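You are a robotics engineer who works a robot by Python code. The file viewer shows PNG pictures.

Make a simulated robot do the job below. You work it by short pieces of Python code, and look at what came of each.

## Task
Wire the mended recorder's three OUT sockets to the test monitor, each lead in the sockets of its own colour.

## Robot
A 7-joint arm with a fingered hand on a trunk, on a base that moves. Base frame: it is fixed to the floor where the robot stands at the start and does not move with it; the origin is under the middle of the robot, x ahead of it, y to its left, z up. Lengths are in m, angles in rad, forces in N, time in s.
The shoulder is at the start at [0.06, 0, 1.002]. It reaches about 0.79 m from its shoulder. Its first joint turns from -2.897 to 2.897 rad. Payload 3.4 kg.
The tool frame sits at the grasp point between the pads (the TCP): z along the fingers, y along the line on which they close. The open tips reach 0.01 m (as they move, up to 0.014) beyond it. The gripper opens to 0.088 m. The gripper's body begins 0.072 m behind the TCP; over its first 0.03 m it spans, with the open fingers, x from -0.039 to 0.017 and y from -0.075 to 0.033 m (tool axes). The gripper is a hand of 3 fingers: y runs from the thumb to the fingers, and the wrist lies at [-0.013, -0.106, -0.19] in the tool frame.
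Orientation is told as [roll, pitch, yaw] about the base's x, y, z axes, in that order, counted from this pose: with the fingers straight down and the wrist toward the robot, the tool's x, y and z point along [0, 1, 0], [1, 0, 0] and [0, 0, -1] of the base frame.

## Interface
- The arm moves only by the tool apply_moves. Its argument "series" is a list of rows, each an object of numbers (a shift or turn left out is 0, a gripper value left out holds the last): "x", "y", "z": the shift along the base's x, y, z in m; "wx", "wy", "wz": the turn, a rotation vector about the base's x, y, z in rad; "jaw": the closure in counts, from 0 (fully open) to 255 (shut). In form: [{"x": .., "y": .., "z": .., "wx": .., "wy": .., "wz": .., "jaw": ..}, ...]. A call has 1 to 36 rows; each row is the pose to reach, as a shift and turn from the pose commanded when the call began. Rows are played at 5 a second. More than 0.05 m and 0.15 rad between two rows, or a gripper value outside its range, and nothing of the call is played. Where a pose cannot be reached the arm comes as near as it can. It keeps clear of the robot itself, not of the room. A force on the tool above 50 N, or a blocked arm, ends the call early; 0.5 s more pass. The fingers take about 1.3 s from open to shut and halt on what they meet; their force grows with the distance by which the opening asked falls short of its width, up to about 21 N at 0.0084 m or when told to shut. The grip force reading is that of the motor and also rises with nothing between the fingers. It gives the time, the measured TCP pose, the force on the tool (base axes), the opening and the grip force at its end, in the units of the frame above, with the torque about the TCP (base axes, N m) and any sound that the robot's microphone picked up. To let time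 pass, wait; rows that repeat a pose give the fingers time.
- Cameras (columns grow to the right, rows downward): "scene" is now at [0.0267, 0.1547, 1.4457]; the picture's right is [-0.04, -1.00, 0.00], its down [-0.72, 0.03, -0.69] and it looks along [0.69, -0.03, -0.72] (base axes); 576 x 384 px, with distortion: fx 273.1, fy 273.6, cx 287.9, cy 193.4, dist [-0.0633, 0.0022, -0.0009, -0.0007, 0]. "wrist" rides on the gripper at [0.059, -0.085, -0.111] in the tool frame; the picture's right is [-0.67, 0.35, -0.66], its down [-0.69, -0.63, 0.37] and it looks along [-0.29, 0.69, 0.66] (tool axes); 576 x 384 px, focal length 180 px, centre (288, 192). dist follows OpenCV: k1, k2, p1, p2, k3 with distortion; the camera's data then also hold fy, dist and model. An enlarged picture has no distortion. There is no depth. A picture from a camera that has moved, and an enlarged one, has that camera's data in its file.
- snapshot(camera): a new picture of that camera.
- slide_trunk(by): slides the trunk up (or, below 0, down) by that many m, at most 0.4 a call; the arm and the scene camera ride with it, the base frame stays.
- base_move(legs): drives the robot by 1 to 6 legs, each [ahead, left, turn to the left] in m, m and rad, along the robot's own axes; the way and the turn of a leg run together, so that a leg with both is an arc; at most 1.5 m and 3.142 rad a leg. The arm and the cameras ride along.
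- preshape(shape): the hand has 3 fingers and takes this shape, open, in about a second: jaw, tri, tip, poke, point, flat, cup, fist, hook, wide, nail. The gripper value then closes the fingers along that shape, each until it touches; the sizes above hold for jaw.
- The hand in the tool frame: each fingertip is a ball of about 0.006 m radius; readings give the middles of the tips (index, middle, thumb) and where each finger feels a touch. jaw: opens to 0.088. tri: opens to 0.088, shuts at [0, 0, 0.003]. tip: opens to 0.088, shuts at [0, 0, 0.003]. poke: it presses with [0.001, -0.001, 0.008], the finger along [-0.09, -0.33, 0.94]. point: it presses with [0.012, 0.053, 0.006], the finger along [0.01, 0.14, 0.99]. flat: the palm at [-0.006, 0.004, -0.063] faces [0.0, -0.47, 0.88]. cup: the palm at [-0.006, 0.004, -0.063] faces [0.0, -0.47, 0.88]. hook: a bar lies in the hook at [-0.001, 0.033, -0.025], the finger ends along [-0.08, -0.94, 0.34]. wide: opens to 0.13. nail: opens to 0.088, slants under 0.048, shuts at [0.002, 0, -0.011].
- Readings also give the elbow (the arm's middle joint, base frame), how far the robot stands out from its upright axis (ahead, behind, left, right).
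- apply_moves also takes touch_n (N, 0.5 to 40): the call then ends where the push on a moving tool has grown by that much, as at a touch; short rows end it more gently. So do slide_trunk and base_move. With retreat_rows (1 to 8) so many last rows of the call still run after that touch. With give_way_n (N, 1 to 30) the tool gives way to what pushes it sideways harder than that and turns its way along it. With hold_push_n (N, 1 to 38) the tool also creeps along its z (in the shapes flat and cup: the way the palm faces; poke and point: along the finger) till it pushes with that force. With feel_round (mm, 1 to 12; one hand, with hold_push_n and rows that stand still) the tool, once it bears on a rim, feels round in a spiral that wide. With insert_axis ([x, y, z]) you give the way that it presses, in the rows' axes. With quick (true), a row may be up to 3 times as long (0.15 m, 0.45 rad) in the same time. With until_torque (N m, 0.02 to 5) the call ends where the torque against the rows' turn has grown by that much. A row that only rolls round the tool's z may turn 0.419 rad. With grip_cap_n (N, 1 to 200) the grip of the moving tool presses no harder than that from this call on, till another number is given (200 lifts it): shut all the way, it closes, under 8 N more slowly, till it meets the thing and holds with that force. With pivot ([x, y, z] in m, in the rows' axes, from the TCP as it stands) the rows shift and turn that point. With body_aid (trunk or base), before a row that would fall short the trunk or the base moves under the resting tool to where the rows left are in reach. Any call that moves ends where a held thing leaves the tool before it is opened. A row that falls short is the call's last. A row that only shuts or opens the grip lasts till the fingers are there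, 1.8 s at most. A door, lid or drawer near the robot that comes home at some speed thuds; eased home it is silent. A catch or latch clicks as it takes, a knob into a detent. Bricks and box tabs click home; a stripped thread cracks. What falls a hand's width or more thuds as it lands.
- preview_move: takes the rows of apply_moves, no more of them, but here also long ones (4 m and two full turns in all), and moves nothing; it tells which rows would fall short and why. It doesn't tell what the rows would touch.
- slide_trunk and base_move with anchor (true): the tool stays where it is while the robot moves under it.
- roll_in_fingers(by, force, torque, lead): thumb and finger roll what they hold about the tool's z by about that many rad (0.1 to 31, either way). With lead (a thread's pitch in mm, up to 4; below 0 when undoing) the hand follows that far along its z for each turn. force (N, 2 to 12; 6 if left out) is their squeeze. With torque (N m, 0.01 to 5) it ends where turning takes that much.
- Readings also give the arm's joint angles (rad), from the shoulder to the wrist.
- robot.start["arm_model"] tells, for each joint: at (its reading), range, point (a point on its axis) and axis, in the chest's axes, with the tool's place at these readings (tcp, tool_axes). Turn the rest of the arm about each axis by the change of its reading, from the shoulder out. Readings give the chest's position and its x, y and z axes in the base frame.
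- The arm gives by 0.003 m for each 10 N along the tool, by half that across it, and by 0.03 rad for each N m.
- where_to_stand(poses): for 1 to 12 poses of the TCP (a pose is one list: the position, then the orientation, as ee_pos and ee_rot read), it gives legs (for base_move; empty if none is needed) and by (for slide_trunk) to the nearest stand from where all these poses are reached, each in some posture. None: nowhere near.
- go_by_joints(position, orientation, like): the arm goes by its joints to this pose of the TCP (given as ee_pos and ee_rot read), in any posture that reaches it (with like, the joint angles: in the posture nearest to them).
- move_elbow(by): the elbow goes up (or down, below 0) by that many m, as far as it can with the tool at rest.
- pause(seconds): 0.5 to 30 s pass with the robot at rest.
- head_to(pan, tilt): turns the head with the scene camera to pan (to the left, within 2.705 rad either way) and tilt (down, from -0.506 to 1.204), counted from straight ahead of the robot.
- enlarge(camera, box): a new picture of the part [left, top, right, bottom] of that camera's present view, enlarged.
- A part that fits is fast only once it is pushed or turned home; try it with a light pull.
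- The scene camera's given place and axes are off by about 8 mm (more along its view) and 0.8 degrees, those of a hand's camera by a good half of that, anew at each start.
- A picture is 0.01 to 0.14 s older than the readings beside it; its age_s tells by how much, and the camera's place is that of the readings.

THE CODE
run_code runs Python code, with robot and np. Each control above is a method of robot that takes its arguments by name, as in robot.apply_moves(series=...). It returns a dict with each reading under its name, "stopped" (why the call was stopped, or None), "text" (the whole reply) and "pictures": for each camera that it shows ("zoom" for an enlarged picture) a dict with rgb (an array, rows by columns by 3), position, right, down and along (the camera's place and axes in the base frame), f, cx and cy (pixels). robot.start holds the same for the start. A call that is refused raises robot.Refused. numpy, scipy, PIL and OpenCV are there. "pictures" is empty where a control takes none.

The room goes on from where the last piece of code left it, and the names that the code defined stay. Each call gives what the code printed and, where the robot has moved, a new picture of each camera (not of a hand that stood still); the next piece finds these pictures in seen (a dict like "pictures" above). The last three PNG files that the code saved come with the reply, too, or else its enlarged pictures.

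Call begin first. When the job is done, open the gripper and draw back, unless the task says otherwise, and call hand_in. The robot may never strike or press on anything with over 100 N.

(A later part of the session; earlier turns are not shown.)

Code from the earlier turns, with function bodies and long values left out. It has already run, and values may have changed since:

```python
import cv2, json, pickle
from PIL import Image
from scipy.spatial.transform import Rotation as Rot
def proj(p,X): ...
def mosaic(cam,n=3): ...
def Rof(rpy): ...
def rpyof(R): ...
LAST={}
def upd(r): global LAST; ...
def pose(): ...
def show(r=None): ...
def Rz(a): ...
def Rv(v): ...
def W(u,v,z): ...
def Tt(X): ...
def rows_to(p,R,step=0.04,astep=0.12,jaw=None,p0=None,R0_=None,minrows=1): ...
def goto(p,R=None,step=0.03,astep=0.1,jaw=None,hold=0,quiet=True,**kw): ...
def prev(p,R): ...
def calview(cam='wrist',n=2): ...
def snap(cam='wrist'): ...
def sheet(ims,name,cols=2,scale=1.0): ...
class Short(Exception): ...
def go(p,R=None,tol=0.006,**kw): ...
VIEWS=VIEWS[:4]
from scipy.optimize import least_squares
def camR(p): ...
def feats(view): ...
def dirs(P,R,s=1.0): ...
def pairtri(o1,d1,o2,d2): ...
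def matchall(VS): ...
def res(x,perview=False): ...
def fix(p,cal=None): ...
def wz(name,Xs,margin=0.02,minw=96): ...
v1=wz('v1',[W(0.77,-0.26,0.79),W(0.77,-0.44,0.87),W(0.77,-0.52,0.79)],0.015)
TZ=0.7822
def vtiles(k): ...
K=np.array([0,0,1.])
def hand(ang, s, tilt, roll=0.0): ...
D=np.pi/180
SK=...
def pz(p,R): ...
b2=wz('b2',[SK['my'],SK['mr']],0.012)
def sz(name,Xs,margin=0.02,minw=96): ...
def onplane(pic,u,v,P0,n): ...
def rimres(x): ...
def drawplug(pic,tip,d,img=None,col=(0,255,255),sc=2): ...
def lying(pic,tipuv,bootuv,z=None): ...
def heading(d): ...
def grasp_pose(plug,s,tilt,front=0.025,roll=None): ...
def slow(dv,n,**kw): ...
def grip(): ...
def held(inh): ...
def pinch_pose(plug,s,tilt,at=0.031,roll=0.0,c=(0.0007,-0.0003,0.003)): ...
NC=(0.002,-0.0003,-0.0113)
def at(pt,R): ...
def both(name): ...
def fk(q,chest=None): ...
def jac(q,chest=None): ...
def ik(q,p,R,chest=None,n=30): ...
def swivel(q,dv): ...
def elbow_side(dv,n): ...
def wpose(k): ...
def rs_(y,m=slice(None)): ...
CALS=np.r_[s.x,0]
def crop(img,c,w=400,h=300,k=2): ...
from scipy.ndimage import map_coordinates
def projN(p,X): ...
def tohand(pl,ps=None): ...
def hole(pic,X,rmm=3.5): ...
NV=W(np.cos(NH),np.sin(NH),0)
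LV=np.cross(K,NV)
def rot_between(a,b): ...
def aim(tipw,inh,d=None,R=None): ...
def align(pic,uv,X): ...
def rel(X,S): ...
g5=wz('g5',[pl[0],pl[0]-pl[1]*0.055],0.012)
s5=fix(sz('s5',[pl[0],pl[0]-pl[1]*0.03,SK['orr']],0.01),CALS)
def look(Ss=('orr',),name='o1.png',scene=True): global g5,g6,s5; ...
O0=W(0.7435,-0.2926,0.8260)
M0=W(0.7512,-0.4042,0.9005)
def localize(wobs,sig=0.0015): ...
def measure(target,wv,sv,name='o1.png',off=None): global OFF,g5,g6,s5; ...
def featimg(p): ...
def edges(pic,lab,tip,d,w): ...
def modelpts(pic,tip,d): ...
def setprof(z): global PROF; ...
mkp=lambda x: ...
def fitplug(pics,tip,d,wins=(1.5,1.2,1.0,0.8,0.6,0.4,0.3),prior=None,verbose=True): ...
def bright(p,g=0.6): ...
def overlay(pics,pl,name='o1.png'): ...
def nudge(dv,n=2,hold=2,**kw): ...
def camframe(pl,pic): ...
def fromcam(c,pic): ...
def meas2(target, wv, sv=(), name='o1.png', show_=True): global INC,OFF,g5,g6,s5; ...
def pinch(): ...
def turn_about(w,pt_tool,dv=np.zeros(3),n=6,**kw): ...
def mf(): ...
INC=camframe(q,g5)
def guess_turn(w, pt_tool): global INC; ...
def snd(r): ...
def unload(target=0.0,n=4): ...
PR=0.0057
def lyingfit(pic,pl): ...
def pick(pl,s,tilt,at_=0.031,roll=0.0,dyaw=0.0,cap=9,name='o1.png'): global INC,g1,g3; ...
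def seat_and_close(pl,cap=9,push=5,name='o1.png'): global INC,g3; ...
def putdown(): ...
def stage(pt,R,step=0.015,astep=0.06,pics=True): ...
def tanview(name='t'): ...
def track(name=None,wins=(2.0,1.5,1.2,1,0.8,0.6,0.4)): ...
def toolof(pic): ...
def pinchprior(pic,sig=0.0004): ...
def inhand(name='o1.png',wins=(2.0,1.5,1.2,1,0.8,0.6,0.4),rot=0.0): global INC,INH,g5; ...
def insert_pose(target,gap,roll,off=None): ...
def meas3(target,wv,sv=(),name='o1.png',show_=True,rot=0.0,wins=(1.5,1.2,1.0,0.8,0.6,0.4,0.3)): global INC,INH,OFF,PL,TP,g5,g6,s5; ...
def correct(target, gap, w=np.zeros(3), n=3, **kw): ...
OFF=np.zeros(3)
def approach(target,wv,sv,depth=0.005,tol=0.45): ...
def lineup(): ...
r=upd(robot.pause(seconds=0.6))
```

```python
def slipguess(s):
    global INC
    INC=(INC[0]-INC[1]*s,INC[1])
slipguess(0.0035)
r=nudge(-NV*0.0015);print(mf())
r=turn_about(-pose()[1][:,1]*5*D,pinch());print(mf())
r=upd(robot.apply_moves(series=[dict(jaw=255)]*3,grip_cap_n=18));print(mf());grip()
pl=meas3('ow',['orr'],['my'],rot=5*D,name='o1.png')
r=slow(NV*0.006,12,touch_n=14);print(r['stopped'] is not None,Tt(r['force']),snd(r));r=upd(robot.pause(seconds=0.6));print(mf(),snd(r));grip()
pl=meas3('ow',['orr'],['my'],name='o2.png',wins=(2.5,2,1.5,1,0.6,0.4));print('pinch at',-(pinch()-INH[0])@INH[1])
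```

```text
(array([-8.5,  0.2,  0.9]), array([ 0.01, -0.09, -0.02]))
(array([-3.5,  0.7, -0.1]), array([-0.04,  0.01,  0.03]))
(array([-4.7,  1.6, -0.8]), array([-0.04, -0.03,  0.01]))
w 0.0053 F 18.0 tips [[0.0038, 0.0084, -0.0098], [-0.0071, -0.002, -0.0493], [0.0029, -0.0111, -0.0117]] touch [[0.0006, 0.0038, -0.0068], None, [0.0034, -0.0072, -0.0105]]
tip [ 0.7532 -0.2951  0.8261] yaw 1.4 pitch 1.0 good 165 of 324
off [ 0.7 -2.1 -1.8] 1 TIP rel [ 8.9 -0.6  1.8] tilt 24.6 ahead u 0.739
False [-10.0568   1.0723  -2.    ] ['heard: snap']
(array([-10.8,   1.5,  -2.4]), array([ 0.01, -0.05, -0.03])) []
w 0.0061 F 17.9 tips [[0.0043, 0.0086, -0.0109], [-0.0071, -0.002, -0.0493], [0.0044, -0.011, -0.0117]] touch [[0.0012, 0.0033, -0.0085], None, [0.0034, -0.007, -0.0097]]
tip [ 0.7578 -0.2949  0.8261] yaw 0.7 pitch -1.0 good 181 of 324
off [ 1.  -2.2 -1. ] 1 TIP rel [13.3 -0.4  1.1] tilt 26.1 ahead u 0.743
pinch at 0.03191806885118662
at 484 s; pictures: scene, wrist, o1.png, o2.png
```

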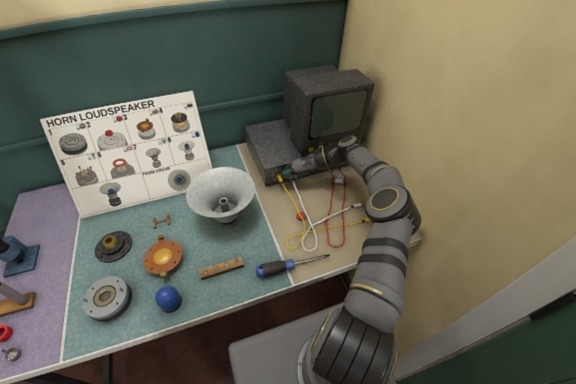

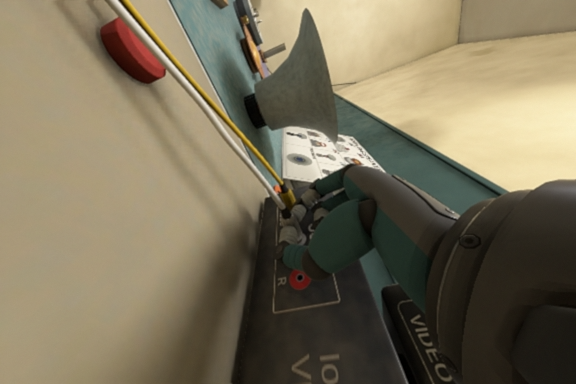

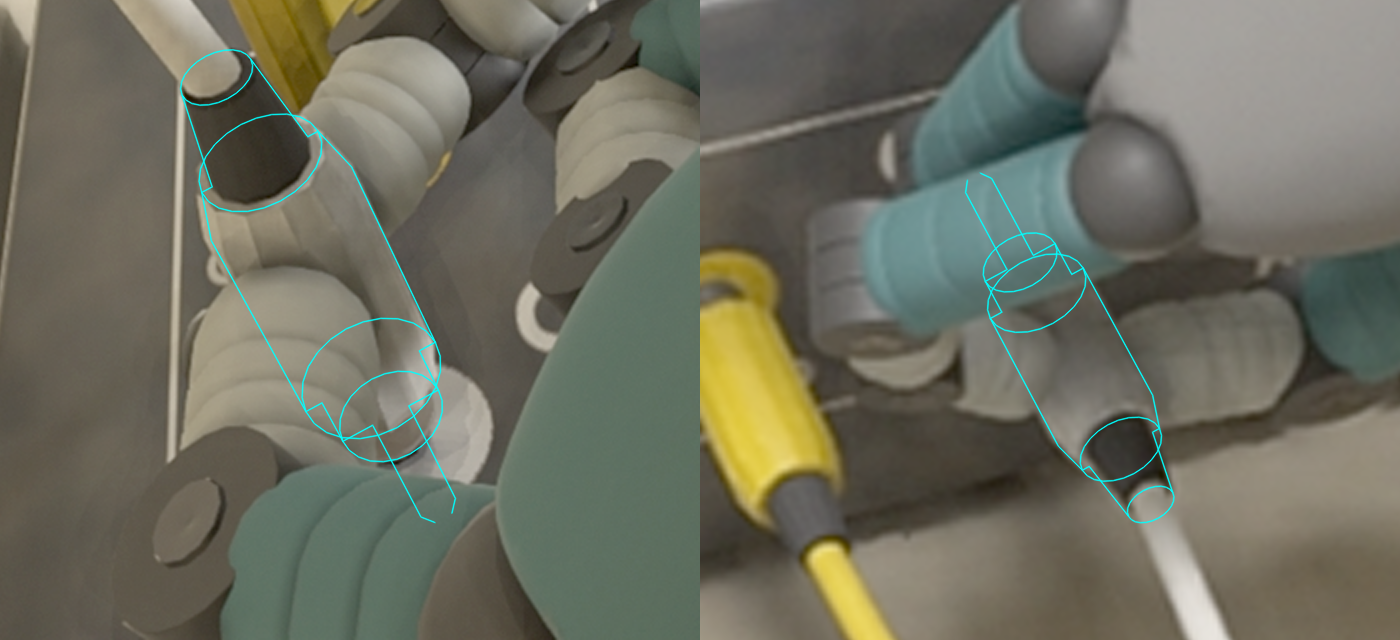

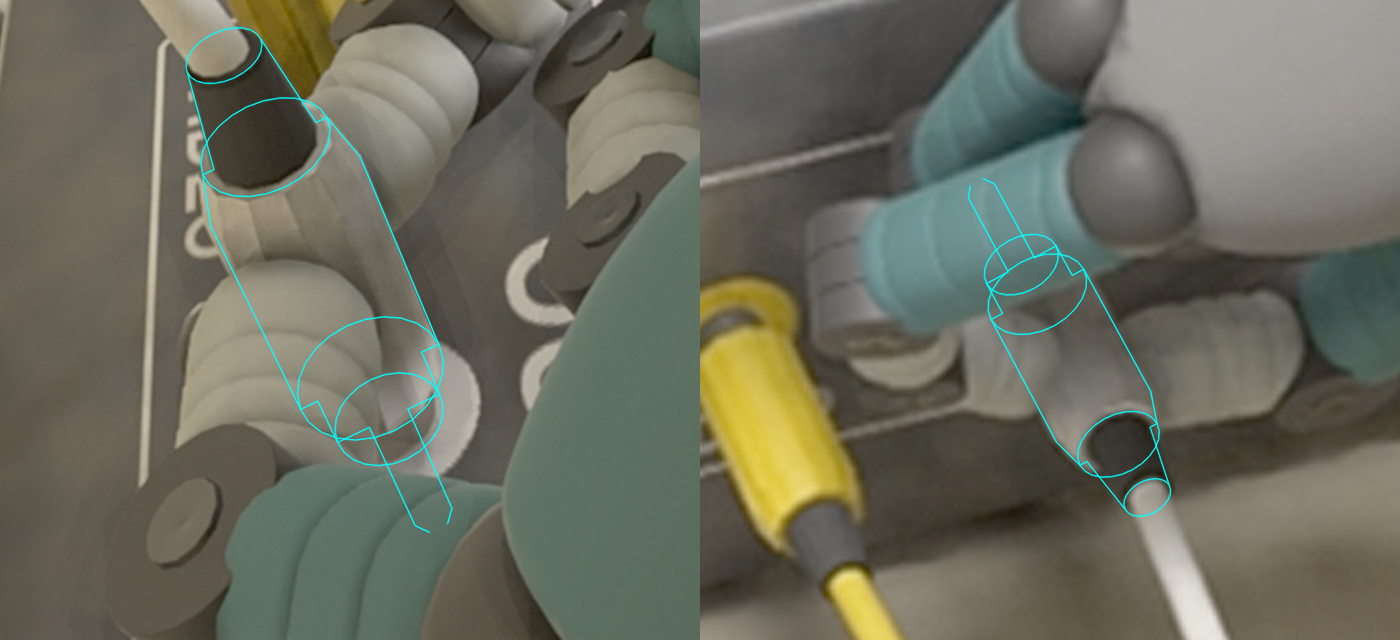

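```python
def finish(target,wv,sv,jaw=203):
    r=slow(NV*0.0015,4,touch_n=5);r=upd(robot.pause(seconds=0.6));print(mf(),snd(r))
    meas3(target,wv,sv,show_=False)
    unload(0.0);unload(3.0);meas3(target,wv,sv,name='o1.png');unload(0.0)
    r=upd(robot.apply_moves(series=[dict(jaw=220),dict(jaw=jaw),dict(jaw=jaw),dict(jaw=jaw)]));grip();print(mf())
    z=pose()[1][:,2];z=z-NV*(z@NV)*0.0
    for k in range(3):
        p0=pose()[0];r=slow(-z*0.045,12,touch_n=3)
        if r['stopped'] and 'left the tool' in r['stopped']: continue
        break
    print(r['stopped'],mf())
    return r
r=finish('ow',['orr'],['my'])
if not r['stopped']:
    r=slow(-NV*0.04+K*0.04,5)
    z1=wz('z1',[SK['oy'],SK['oy']-NV*0.04,SK['orr']],0.015);sheet([z1,tanview()],'s.png')
```

```text
(array([-13.3,   2.4,  -1.2]), array([ 0.02, -0.12,  0.01])) []
tip [ 0.758  -0.2949  0.8262] yaw 0.5 pitch -0.3 good 182 of 324
off [ 0.9 -2.2 -1.1] 1 TIP rel [13.5 -0.4  1.2] tilt 25.4 ahead u 0.744
force (array([-1.5,  0.9, -1.9]), array([-0.  ,  0.02,  0.03]))
force (array([ 4. ,  0.4, -0.2]), array([0.  , 0.04, 0.05]))
tip [ 0.7528 -0.2941  0.8263] yaw -1.0 pitch 1.5 good 139 of 324
off [ 0.  -0.6 -1.2] 1 TIP rel [ 9.3 -1.   1.5] tilt 23.3 ahead u 0.741
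force (array([ 0.1,  0.3, -0.2]), array([-0.01,  0.03,  0.03]))
w 0.0176 F 0.0 tips [[0.0017, 0.0146, -0.0094], [-0.0071, -0.0026, -0.0391], [0.0022, -0.0162, -0.0114]] touch None
(array([-0.1, -0. ,  0. ]), array([-0.  , -0.01, -0.01]))
None (array([ 0.1, -0.3,  0.8]), array([-0.  ,  0.02,  0.03]))
at 504 s; pictures: scene, wrist, o1.png, s.png
```

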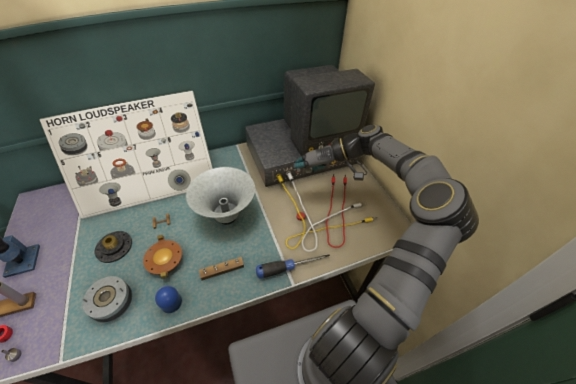

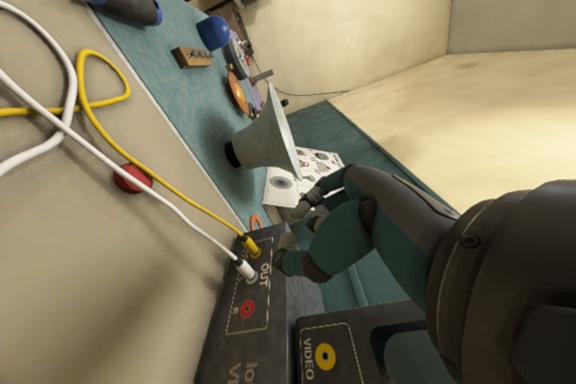

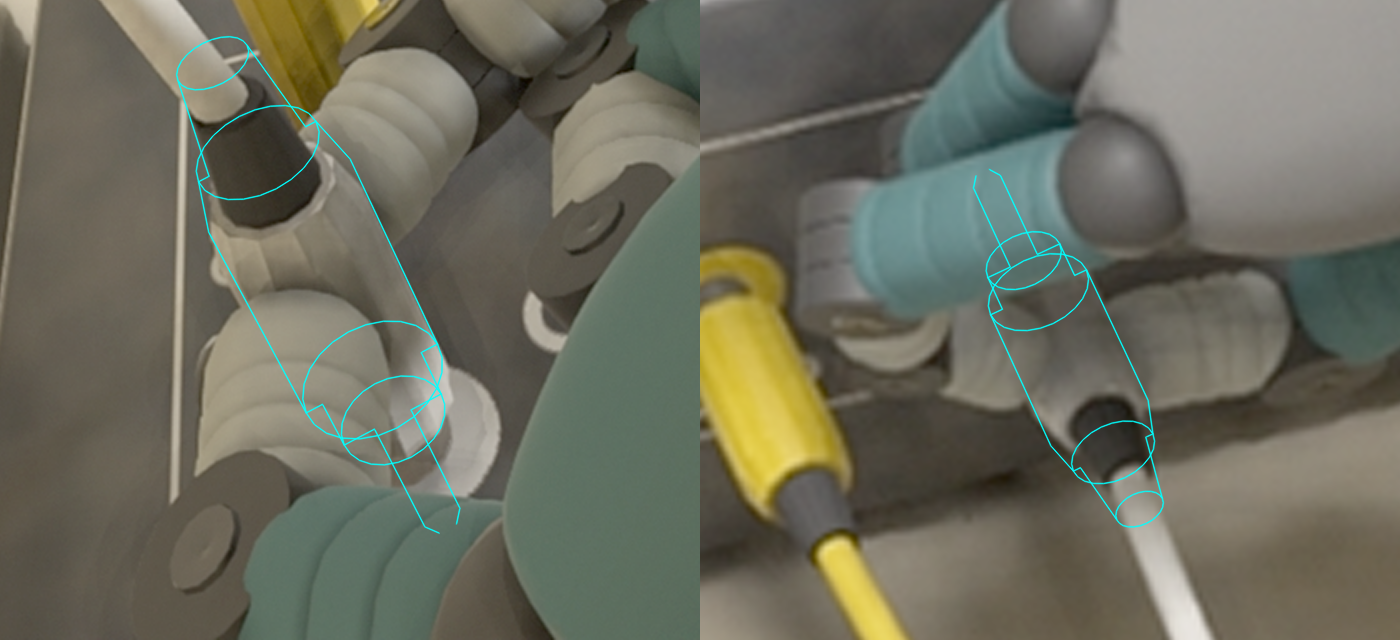

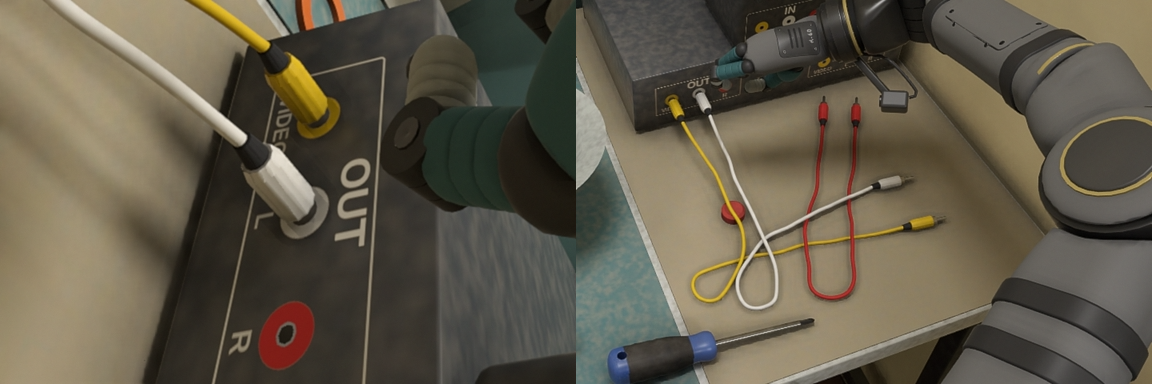

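```python
def depth(pic,k,name=None):
    q=fitplug([pic],SK[k]+NV*0.0135,NV,verbose=False,wins=(2.5,2,1.5,1,0.6,0.4));print(k,rel(q[0],SK[k]),'dir',Tt(q[1]));return q
for k in('oy','ow'): depth(z1,k)
def rightmost(): return round(Tt(np.r_[LAST['robot x, y, heading'][:2],0])[1]-LAST['stands out'][3],3)
r=upd(robot.apply_moves(series=[dict(jaw=193)]*2))
r=upd(robot.move_elbow(by=0.08));print(LAST['joint angles'],Tt(LAST['elbow']))
r2=(W(0.7105,-0.491,TZ+PR),W(np.cos(-27.8*D),np.sin(-27.8*D),0))
R=hand(-33*D,-1,24*D);m=r2[0]-r2[1]*0.032;PC=np.array(NC)
stage(m+W(0,0.05,0.08),R,pics=False);print(rightmost());pz(at(m,R),R)
```

```text
oy [11.  -2.3  2.5] dir [0.9994 0.0327 0.0125]
ow [ 2.5 -6.9  5.9] dir [ 0.998   0.0484 -0.0399]
[0.822, 0.859, 0.354, 1.292, 0.843, 1.367, -2.512] [ 0.347  -0.3454  1.1485]
[ 0.6898 -0.4279  0.8589] [0.761, 0.75, 0.168, 1.381, 0.792, 0.845, -2.281] elbow [ 0.3425 -0.3258  1.1669] F 0.0 w 0.0213 [-0.6  0.2  0.3]
-0.537
wrist [ 0.5752 -0.5326  0.9573] cam [ 0.5584 -0.4967  0.8558]
every row is in reach
fingertips at the last pose, as now bent (base frame): [[0.809, -0.192, 0.787], [0.801, -0.211, 0.818], [0.801, -0.225, 0.788]]
at 509 s; pictures: scene, wrist
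```

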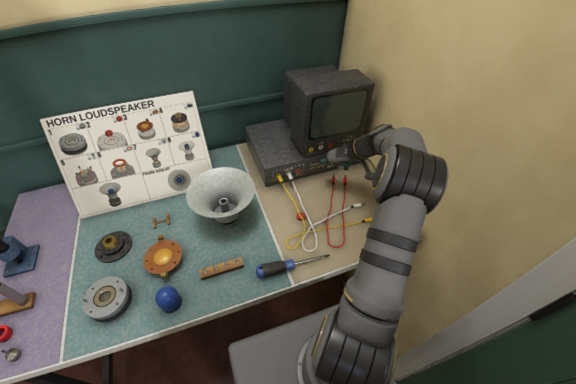

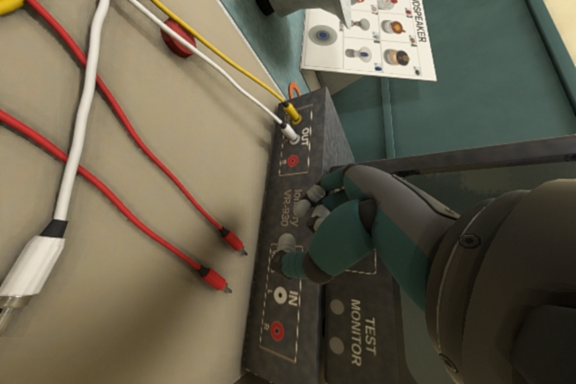

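```python
def depth(pic,k,name=None):
    S=SK[k];best=None
    def pr(t,d):
        c=t-d*0.0135-S;v=S-pic['position'];v/=np.linalg.norm(v);v=v-NV*(v@NV);v/=np.linalg.norm(v)
        return np.array([c@v/0.0001,d@v/0.01])
    q=fitplug([pic],S+NV*0.0135,NV,verbose=False,wins=(2.0,1.5,1,0.6,0.4),prior=pr);print(k,rel(q[0],S),'dir',Tt(q[1]));return q
img=None
for k in('oy','ow'): img=drawplug(bright(z1),*depth(z1,k),img=img)
Image.fromarray(img).save('o3.png')
g1=wz('g1',[r2[0],r2[0]-r2[1]*0.055],0.012);r2=fitplug([g1],*r2,wins=(3,2.5,2,1.5,1,0.6,0.4),prior=lambda t,d:np.array([(t[2]-TZ-PR-0.001)/0.0003,d[2]/0.005]))
R=hand(heading(r2[1])-8*D,-1,24*D);m=r2[0]-r2[1]*0.031
stage(m+W(0,0.012,0.05),R,step=0.008,pics=False);print(rightmost())
if rightmost()>-0.572:
    pl=pick(r2,-1,24*D,at_=0.031,dyaw=-8*D);print(rightmost())
```

```text
oy [14.3  0.3  0.7] dir [0.9995 0.0224 0.0221]
ow [14.4  0.2  0.6] dir [0.9998 0.0096 0.0199]
tip [ 0.7103 -0.4931  0.789 ] yaw -29.0 pitch -0.4 good 137 of 166
[ 0.6864 -0.4695  0.8309] [0.806, 0.867, 0.152, 1.278, 0.803, 0.838, -2.295] elbow [ 0.3463 -0.3496  1.149 ] F 0.1 w 0.0213 [-0.7  0.2  0. ]
-0.569
tip [ 0.7109 -0.4925  0.7879] yaw -28.6 pitch -0.5 good 135 of 166
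stands out [0.586, 0.28, 0.272, 0.387]
touch at [-0.0007 -0.0017 -0.0005] [[0.0048, 0.0142, -0.0042], None, None] True stands out [0.586, 0.28, 0.272, 0.388]
[-0.0009 -0.0014 -0.0003] [0.1, -0.4, 3.3]
w 0.0212 F 0.1 tips [[0.0019, 0.0165, -0.0099], [-0.0071, -0.0026, -0.0391], [0.0027, -0.0179, -0.0108]] touch [[0.0053, 0.0143, -0.0046], None, None]
[-0.0002 -0.      0.0006] [0.3, 0.0, 2.0]
w 0.008 F 3.1 tips [[0.0027, 0.0093, -0.0094], [-0.0072, -0.0025, -0.0447], [0.0019, -0.0119, -0.0122]] touch [[0.0038, 0.0058, -0.0083], None, [0.0027, -0.0069, -0.0118]]
tip [ 0.7072 -0.4945  0.7885] yaw -31.9 pitch -0.9 good 102 of 164
w 0.0079 F 3.5 tips [[0.0027, 0.0093, -0.0094], [-0.0072, -0.0025, -0.0447], [0.0019, -0.0119, -0.0122]] touch [[0.0018, 0.0039, -0.0101], None, [0.0025, -0.007, -0.0118]]
w 0.0072 F 4.2 tips [[0.0024, 0.0081, -0.0099], [-0.0071, -0.0035, -0.0459], [0.0019, -0.0119, -0.0122]] touch [[0.0019, 0.005, -0.0089], None, [0.0025, -0.0071, -0.0121]]
tip [ 0.7086 -0.4972  0.8016] yaw -33.6 pitch 1.2 good 106 of 165
in hand (array([-0.0264,  0.0005,  0.0024]), array([-0.9207,  0.0509,  0.387 ])) tilt 22.8 pinch at 0.0317 off axis [-0.0006 -0.0008 -0.0012]
-0.582
at 522 s; pictures: scene, wrist, o3.png, o1.png
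```

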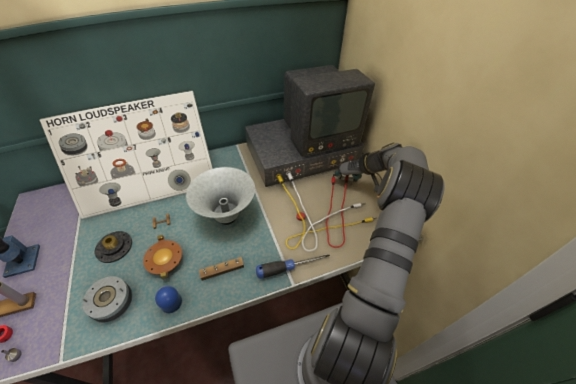

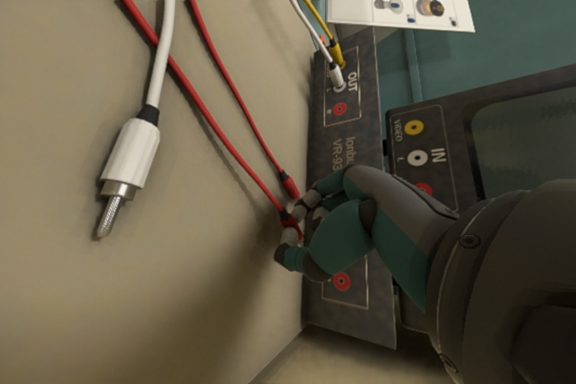

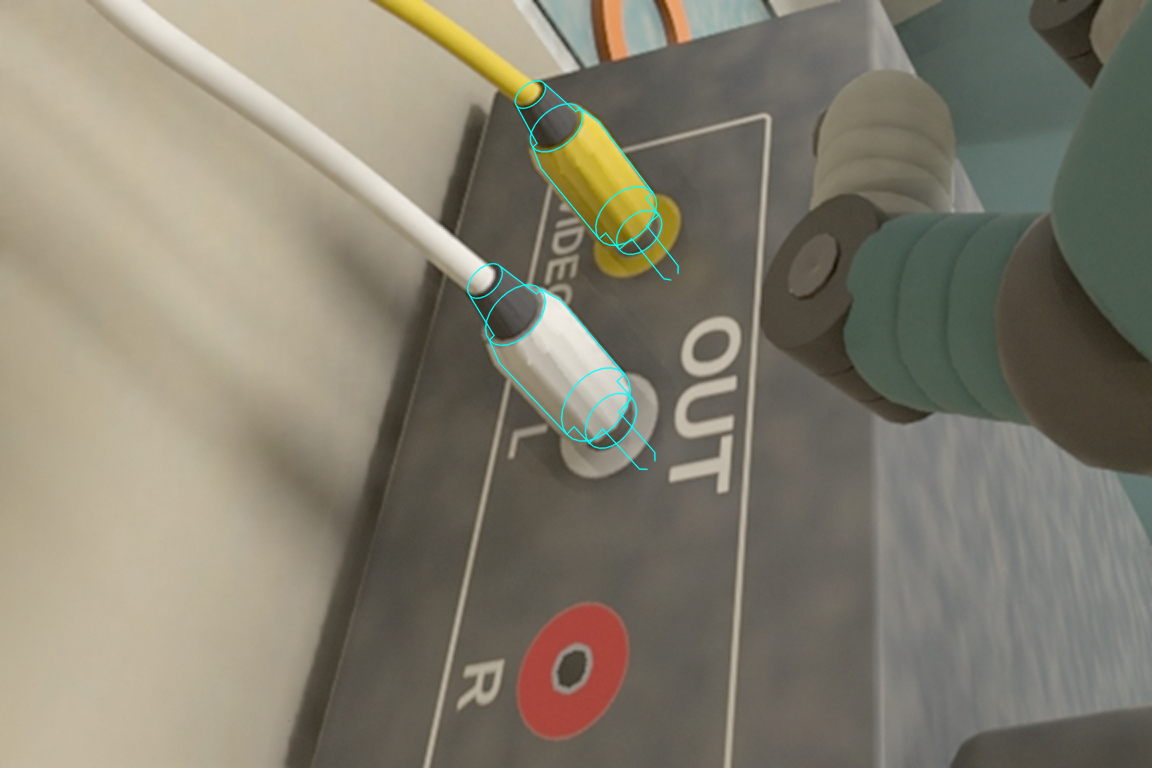

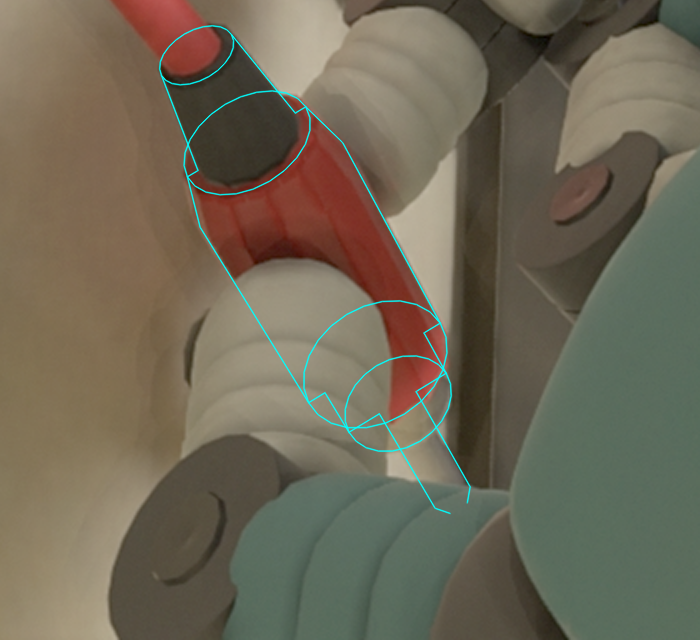

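```python
PC=pinch();tl=np.arcsin(INH[1][2])
stage(W(0.68,-0.45,0.83),hand(-30*D,-1,tl),step=0.006,pics=False)
stage(W(0.675,-0.38,0.84),hand(-12*D,-1,tl,8*D),step=0.006,pics=False)
pl=inhand(None);OFF=np.zeros(3)
p,R=insert_pose('orr',0.035,20*D);pz(p,R)
go(p,R,step=0.006,astep=0.04,hold=2,touch_n=4);print(rightmost(),LAST['joint angles']);grip()
pl=meas3('orr',[],['my'],name='o1.png');sheet([tanview()],'s.png',1)
```

```text
[ 0.6857 -0.4508  0.8204] [0.808, 0.897, 0.182, 1.262, 0.759, 0.897, -2.347] elbow [ 0.3504 -0.3496  1.1405] F 4.6 w 0.0072 [-0.  -0.4  0.4]
[ 0.6812 -0.3788  0.831 ] [0.817, 0.922, 0.279, 1.255, 0.724, 1.121, -2.482] elbow [ 0.3504 -0.3509  1.1329] F 4.3 w 0.0072 [ 0.1  1.  -0.3]
tip [ 0.7046 -0.3833  0.8401] yaw -9.0 pitch 3.5 good 108 of 165
in hand (array([-0.0274,  0.0009,  0.001 ]), array([-0.9409,  0.0592,  0.3334])) tilt 19.5 pinch at 0.032 off axis [-0.0005 -0.0009 -0.0014]
wrist [ 0.6282 -0.4845  0.9557] cam [ 0.5871 -0.4295  0.8712]
every row is in reach
fingertips at the last pose, as now bent (base frame): [[0.746, -0.063, 0.83], [0.751, -0.085, 0.861], [0.752, -0.081, 0.825]]
-0.542 [0.77, 1.115, 0.335, 1.049, 0.716, 1.372, -2.431]
w 0.0071 F 4.2 tips [[0.0024, 0.0081, -0.0099], [-0.0071, -0.0035, -0.0459], [0.0019, -0.0119, -0.0122]] touch [[0.002, 0.0038, -0.0088], None, [0.0032, -0.0078, -0.0124]]
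tip [ 0.7096 -0.3262  0.8266] yaw 2.0 pitch 0.0 good 205 of 324
off [0. 0. 0.] 0 TIP rel [-34.5   1.    0.6] tilt 19.8 ahead u 0.699
at 530 s; pictures: scene, wrist, o1.png, s.png
```

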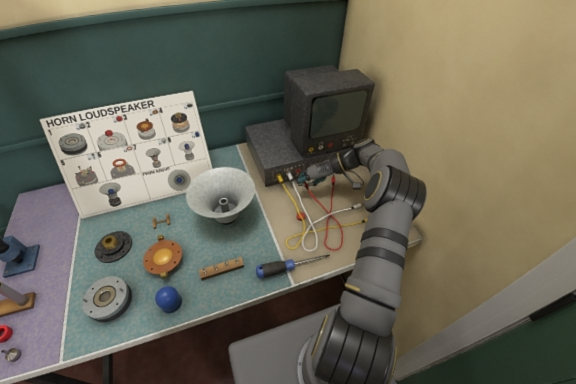

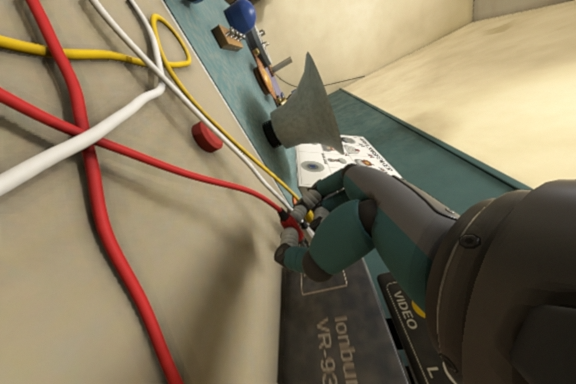

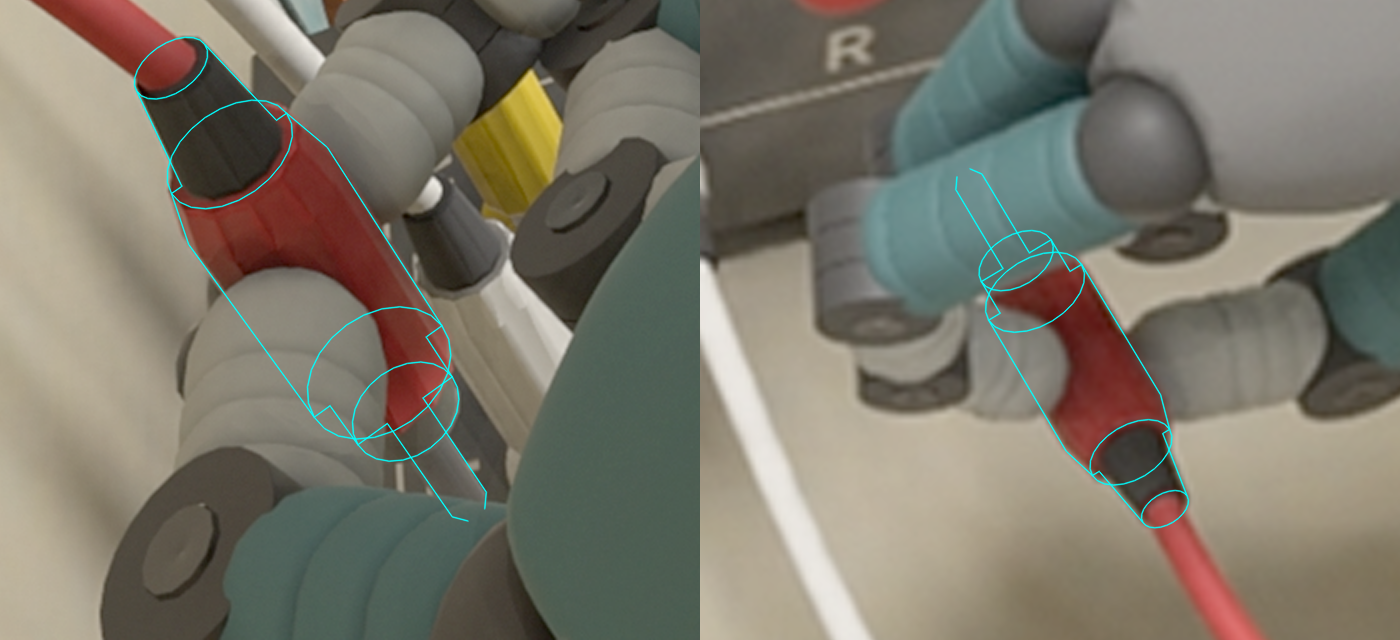

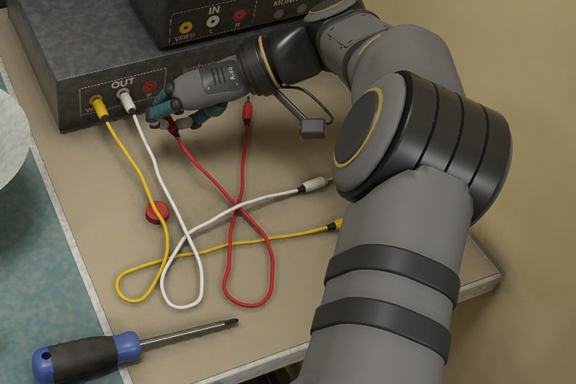

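```python
RES=0.00025
def ortho(pic,O,lat,zz,off=np.zeros(3)):
    l=np.arange(lat[0],lat[1],-RES);z=np.arange(zz[0],zz[1],-RES);L,Zz=np.meshgrid(l,z)
    P=O+off+L.reshape(-1,1)*LV+Zz.reshape(-1,1)*K;uv=projN(pic,P)
    g=np.log(pic['rgb'].astype(np.float32).max(-1)+10)
    im=map_coordinates(g,[uv[:,1],uv[:,0]],order=1,cval=np.nan).reshape(L.shape)
    return im.astype(np.float32)
def ringloc(pic,ks):
    obs=[]
    for k in ks:
        Y,c,uv=hole(pic,SK[k])
        if c>0.75: obs.append((pic,uv,SK[k]))
    t,f=localize(obs,sig=0.0015);print(len(obs),rel(t,0*t),f.round(1));return t
PAN=dict(o=(O0,(0.06,-0.23),(0.04,-0.035)),m=(M0,(0.06,-0.15),(0.035,-0.022)))
REFS=dict(o=[],m=[])
REFS['o'].append(ortho(v1,*PAN['o'],off=ringloc(v1,['oy','ow','orr'])))
big=fix(VIEWS[5]['tiles'][0]);big2=fix(VIEWS[5]['tiles'][1])
REFS['m'].append(ortho(b2,*PAN['m'],off=ringloc(b2,['my','mw','mr'])))
def vis(im):
    a=np.nan_to_num(im,nan=3.0);return np.repeat(np.clip((a-3)*100,0,255).astype(np.uint8)[...,None],3,-1)
def patchloc(pics,face,guess=None,verbose=True):
    O,lat,zz=PAN[face];guess=np.zeros(3) if guess is None else guess;obs=[];h=24;m=14
    for pic in pics:
        cur=ortho(pic,O,lat,zz,guess)
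        for ref in REFS[face]:
            for i in range(h+m,ref.shape[0]-h-m,20):
                for j in range(h+m,ref.shape[1]-h-m,20):
                    T=ref[i-h:i+h,j-h:j+h];I=cur[i-h-m:i+h+m,j-h-m:j+h+m]
                    if np.isnan(T).any() or np.isnan(I).any() or T.std()<0.13: continue
                    c=cv2.matchTemplate(I,T,cv2.TM_CCOEFF_NORMED);a,b=np.unravel_index(c.argmax(),c.shape)
                    if c.max()<0.85 or min(a,b)<1 or max(a,b)>2*m-1: continue
                    ha=2*c[a,b]-c[a-1,b]-c[a+1,b];hb=2*c[a,b]-c[a,b-1]-c[a,b+1]
                    if min(ha,hb)<0.012: continue
                    da=a-m+0.5*(c[a+1,b]-c[a-1,b])/ha;db=b-m+0.5*(c[a,b+1]-c[a,b-1])/hb
                    X=O+(lat[0]-j*RES)*LV+(zz[0]-i*RES)*K
                    obs.append((pic,proj(pic,X+guess-db*RES*LV-da*RES*K),X))
    return obs
def solveoff(obs,sig=0.001):
    sc=[pic['f']/((X-pic['position'])@pic['along'])*0.00025 for pic,uv,X in obs]
    def f(t): return np.r_[np.concatenate([(proj(pic,X+t)-uv)/s for (pic,uv,X),s in zip(obs,sc)]),t/sig]
    s=least_squares(f,np.zeros(3),x_scale=1e-3,loss='soft_l1');return s.x,np.median(np.abs(s.fun))*0.25
g6=wz('g6',[O0-LV*0.06,O0-LV*0.12],0.015)
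obs=patchloc([g6],'o');t,e=solveoff(obs);print(len(obs),rel(t,0*t),e)
sheet([vis(REFS['o'][0]),vis(ortho(g6,*PAN['o'])),vis(REFS['m'][0])],'s.png',1)
```

```text
3 [ 1.9 -0.6  0.6] [ 0.  -0.7 -0.1  0.1 -0.   0.8  1.3  0.1  0.4]
3 [ 1.9 -2.4 -1.1] [ 0.2 -0.5 -0.9  1.7  0.9 -1.3  1.7 -1.  -0.8]
45 [ 1.3 -0.9 -0.6] 0.04671431126784847
at 530 s; pictures: s.png
```

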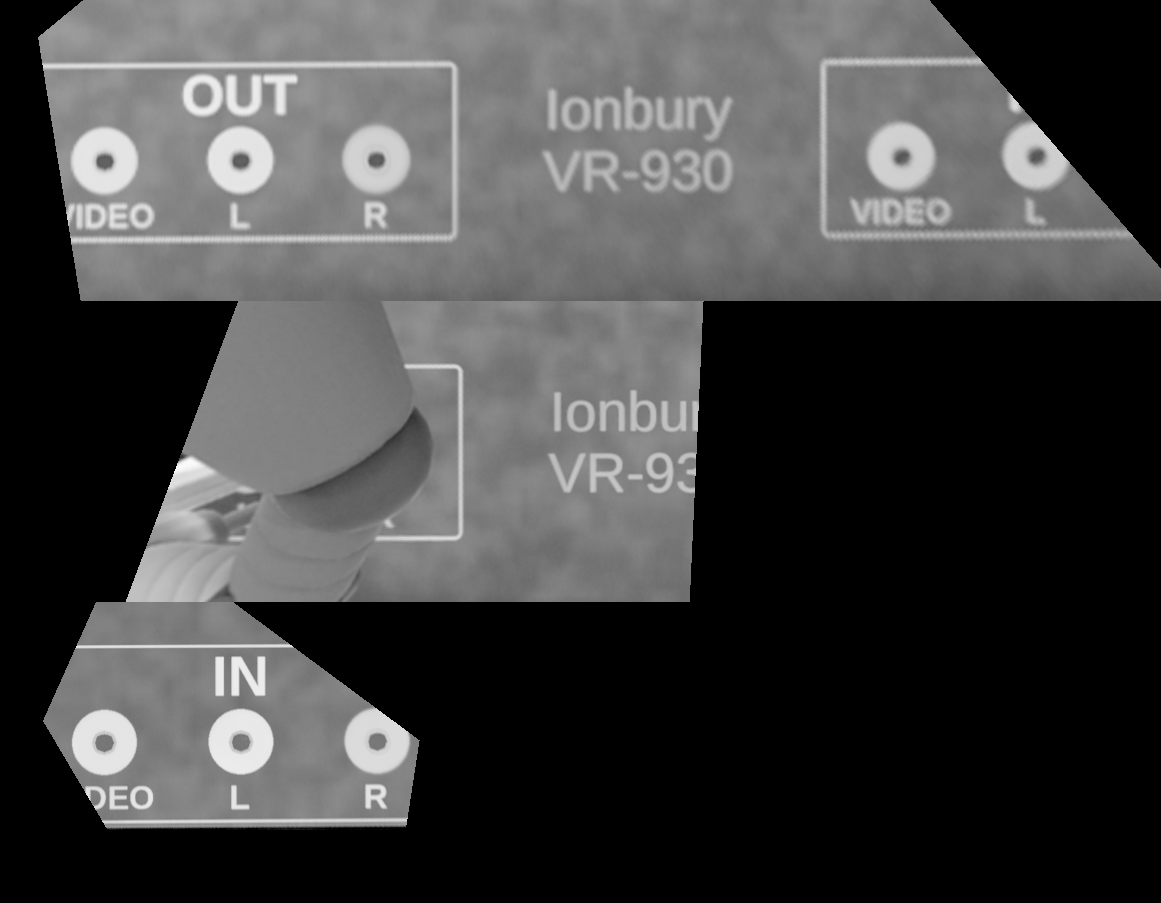

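```python
BIAS=K*0.0006
def meas3(target,wv,sv=(),name='o1.png',show_=True,rot=0.0,wins=(1.5,1.2,1.0,0.8,0.6,0.4,0.3)):
    global g5,s5,g6,OFF,INC,INH,PL,TP
    face='m' if target[0]=='m' else 'o';S=SK[target]
    g6=wz('g6',[S-LV*0.025,S-LV*0.075],0.014)
    obs=patchloc([g6],face,OFF)
    if len(obs)>=4: OFF,e=solveoff(obs)
    w=fix(snap());pl=fromcam(INC,w);p,R=toolof(w)
    if rot:
        c=p+R@pinch();Rr=Rv(R[:,1]*rot);pl=(c+Rr@(pl[0]-c),Rr@pl[1])
    g5=wz('g5',[pl[0],pl[0]-pl[1]*0.055],0.012);pics=[g5]
    if sv:
        s5=fix(sz('s5',[pl[0],pl[0]-pl[1]*0.03]+[SK[k] for k in sv],0.01),CALS)
        hs=[(hole(s5,SK[k]+K*0.002),k) for k in sv];(Y,c,uv),k=max(hs,key=lambda h:h[0][1])
        if c>0.72: s5=align(s5,uv,SK[k]+OFF);pics.append(s5)
        else: print('scene poor',c)
    pl=fitplug(pics,*pl,wins=wins,prior=pinchprior(g5,0.0008));INC=camframe(pl,g5);TP=toolof(g5);INH=tohand(pl,TP);PL=pl
    if show_: overlay(pics,pl,name)
    print('off',rel(OFF,0*OFF),len(obs),'TIP rel',rel(pl[0],S+OFF),'tilt',round(np.degrees(np.arcsin(INH[1][2])),1),'pinch',round(-(pinch()-INH[0])@INH[1],4),'ahead u',round(LAST['stands out'][0]+Tt(np.r_[LAST['robot x, y, heading'][:2],0])[0],3),'right',rightmost());return pl
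def correct(target,gap,w=np.zeros(3),n=3,**kw):
    e=SK[target]+OFF+BIAS-NV*gap-PL[0]
    return turn_about(w,INH[0],dv=e,n=max(n,int(np.linalg.norm(e)/0.003)),**kw)
def approach(target,sv,depth=0.005,tol=0.45):
    for k in range(4):
        r=correct(target,0.0025,touch_n=3)
        if r['stopped']: print(r['stopped'],mf())
        meas3(target,None,sv,name='o1.png')
        e=rel(PL[0],SK[target]+OFF+BIAS)
        if np.hypot(e[1],e[2])<tol: break
    dv=SK[target]+OFF+BIAS+NV*depth-PL[0]
    r=slow(dv,16,touch_n=2.5);print(r['stopped'] is not None,Tt(r['force']));r=upd(robot.pause(seconds=0.8));print(mf());grip()
    meas3(target,None,sv,name='o2.png')
pl=meas3('orr',None,['my'],show_=False)
r=correct('orr',0.012,Rot.from_matrix(rot_between(PL[1],NV)).as_rotvec(),touch_n=3);print(r['stopped'],mf())
pl=meas3('orr',None,['my'],show_=False)
approach('orr',['my'])
```

```text
tip [ 0.7094 -0.3265  0.8267] yaw 2.0 pitch -0.0 good 202 of 324
off [ 1.3 -0.8 -0.6] 46 TIP rel [-36.    1.6   1.3] tilt 19.8 pinch 0.031 ahead u 0.699 right -0.542
None (array([ 0.2, -0.3,  0.1]), array([-0.01,  0.03, -0.02]))
tip [ 0.7307 -0.3292  0.8261] yaw 0.7 pitch -0.0 good 208 of 324
off [-0.2 -1.2  0.5] 45 TIP rel [-13.2  -1.1  -0.4] tilt 19.6 pinch 0.0312 ahead u 0.72 right -0.545
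tip [ 0.741  -0.3278  0.8265] yaw 0.5 pitch 0.0 good 203 of 324
off [-0.2 -1.2 -0.7] 42 TIP rel [-3.   0.   1.2] tilt 19.5 pinch 0.0312 ahead u 0.73 right -0.544
tip [ 0.7418 -0.328   0.8249] yaw 0.5 pitch 0.0 good 202 of 324
off [-0.5 -1.  -0.9] 42 TIP rel [-1.8 -0.4 -0.2] tilt 19.6 pinch 0.0313 ahead u 0.731 right -0.544
tip [ 0.7437 -0.3286  0.8261] yaw 0.5 pitch 0.1 good 218 of 324
off [ 0.7 -2.4 -0.8] 46 TIP rel [-1.2  0.4  0.9] tilt 19.7 pinch 0.0311 ahead u 0.731 right -0.543
tip [ 0.741  -0.3281  0.8269] yaw 0.5 pitch -0.1 good 204 of 324
off [ 0.1 -1.5 -0. ] 42 TIP rel [-3.2  0.1  0.9] tilt 19.6 pinch 0.0313 ahead u 0.729 right -0.544
True [-2.5788  1.3857  0.4   ]
(array([-1.1, -0.2, -0.1]), array([ 0.  , -0.04,  0.02]))
w 0.0065 F 3.8 tips [[0.0024, 0.0081, -0.0099], [-0.0063, -0.0023, -0.0471], [0.0021, -0.0118, -0.0115]] touch [[0.0019, 0.0043, -0.0091], None, [0.0021, -0.0062, -0.0111]]
tip [ 0.7474 -0.3281  0.8266] yaw -0.6 pitch 2.3 good 223 of 324
off [ 0.1 -1.2 -0.5] 41 TIP rel [ 3.2 -0.3  1.1] tilt 17.1 pinch 0.0308 ahead u 0.736 right -0.543
at 542 s; pictures: scene, wrist, o1.png, o2.png
```

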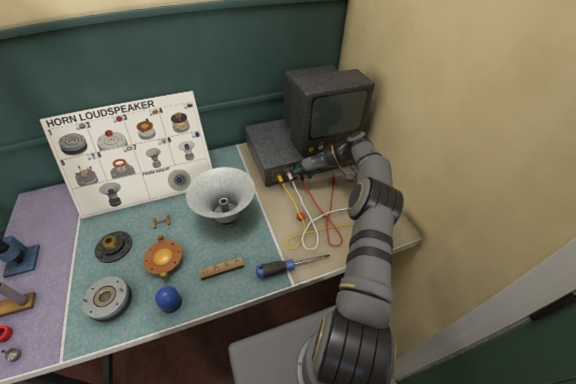

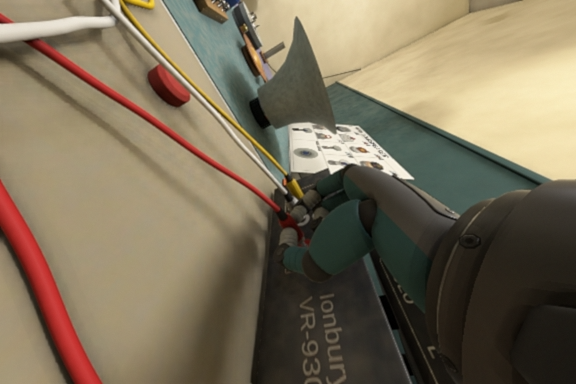

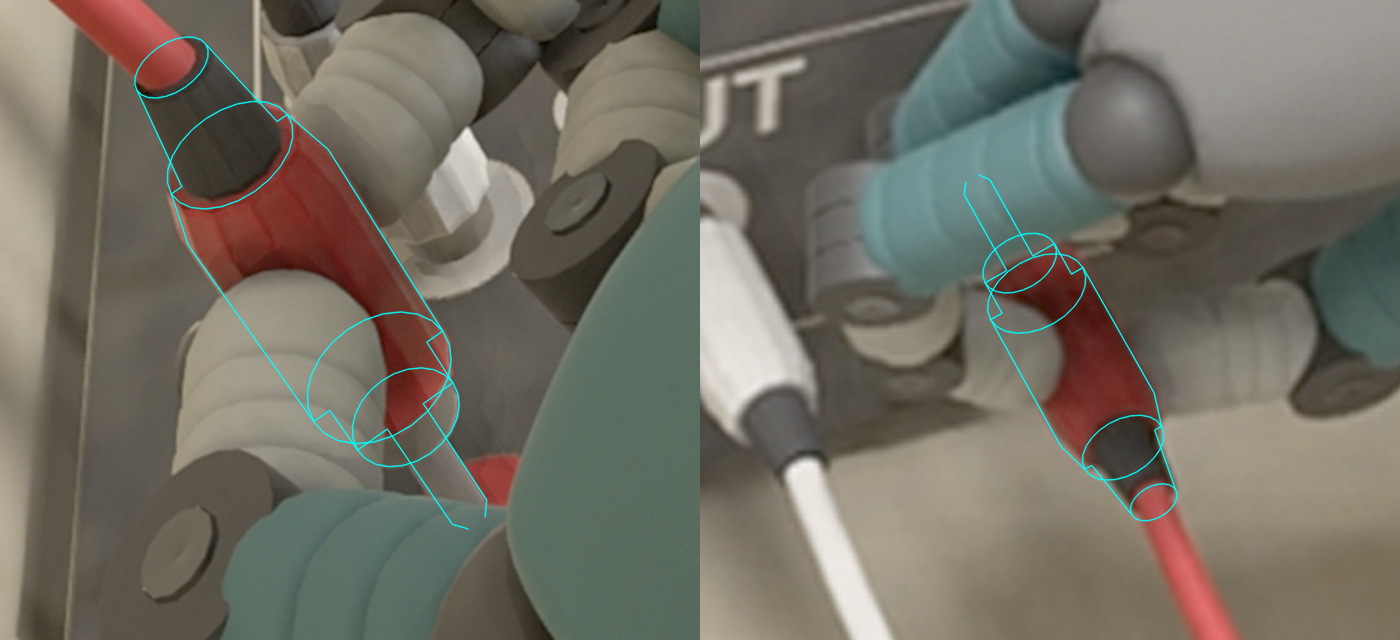

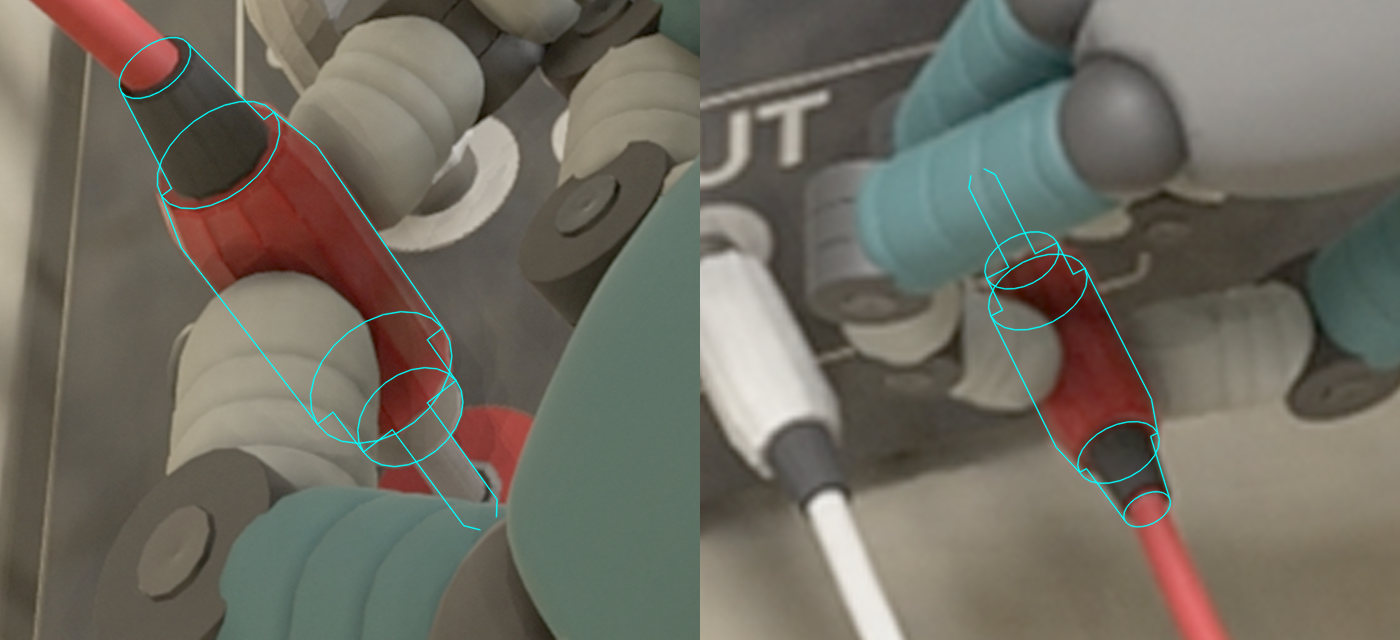

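```python
def seat1(target,sv,lean=7*D):
    r=slow(lineup()*0.7+NV*0.0045,12,touch_n=5);print(r['stopped'] is not None,Tt(r['force']),snd(r));grip()
    meas3(target,None,sv,show_=False)
    if lean: r=turn_about(-pose()[1][:,1]*lean,pinch());print(mf())
    r=upd(robot.apply_moves(series=[dict(jaw=255)]*4,grip_cap_n=18));print(mf());grip()
    meas3(target,None,sv,rot=lean,name='o1.png')
def seat2(target,sv,d=0.011):
    r=slow(lineup()*0.5+NV*d,16,touch_n=15);s=snd(r);print(r['stopped'] is not None,Tt(r['force']),s);r=upd(robot.pause(seconds=0.6));print(mf(),snd(r));grip()
    meas3(target,None,sv,name='o2.png',wins=(3,2.5,2,1.5,1,0.6,0.4));return s
seat1('orr',['my'])
if LAST['finger_force']>12: seat2('orr',['my'])
```

```text
False [-3.2349  1.6296  0.6   ] []
w 0.0065 F 9.4 tips [[0.0024, 0.0081, -0.0099], [-0.0072, -0.0017, -0.0487], [0.0033, -0.0108, -0.0124]] touch [[0.0011, 0.0039, -0.0085], None, [0.0026, -0.0074, -0.0108]]
tip [ 0.751  -0.3281  0.8252] yaw 1.2 pitch -2.2 good 212 of 324
off [ 0.6 -1.6 -1.5] 47 TIP rel [ 6.3 -0.1  0.7] tilt 21.9 pinch 0.0304 ahead u 0.74 right -0.544
(array([-1.7,  0.4, -0.5]), array([-0.02, -0.02,  0.02]))
(array([-2.2,  0.9, -0.3]), array([-0.02,  0.02,  0.01]))
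w 0.006 F 18.2 tips [[0.0024, 0.0081, -0.0099], [-0.0072, -0.0021, -0.0497], [0.0029, -0.0108, -0.0118]] touch [[0.0002, 0.0044, -0.0073], None, [0.0017, -0.007, -0.0079]]
tip [ 0.7514 -0.3279  0.8269] yaw 0.7 pitch 0.0 good 208 of 324
off [ 0.5 -1.8 -0.6] 47 TIP rel [6.8 0.4 1.5] tilt 26.5 pinch 0.0303 ahead u 0.739 right -0.538
False [-9.9283  1.1312 -0.6   ] []
(array([-9.8,  1. , -0.6]), array([-0.01, -0.08,  0.03])) []
w 0.006 F 18.1 tips [[0.0028, 0.009, -0.0105], [-0.0072, -0.0021, -0.0497], [0.0027, -0.0108, -0.0125]] touch [[-0.0004, 0.0043, -0.0077], None, [0.0016, -0.0071, -0.0089]]
tip [ 0.7544 -0.3278  0.8264] yaw 1.2 pitch -0.8 good 221 of 324
off [-0.5 -2.  -0.9] 45 TIP rel [10.8  0.6  1.3] tilt 27.6 pinch 0.0258 ahead u 0.748 right -0.539
at 552 s; pictures: scene, wrist, o1.png, o2.png
```

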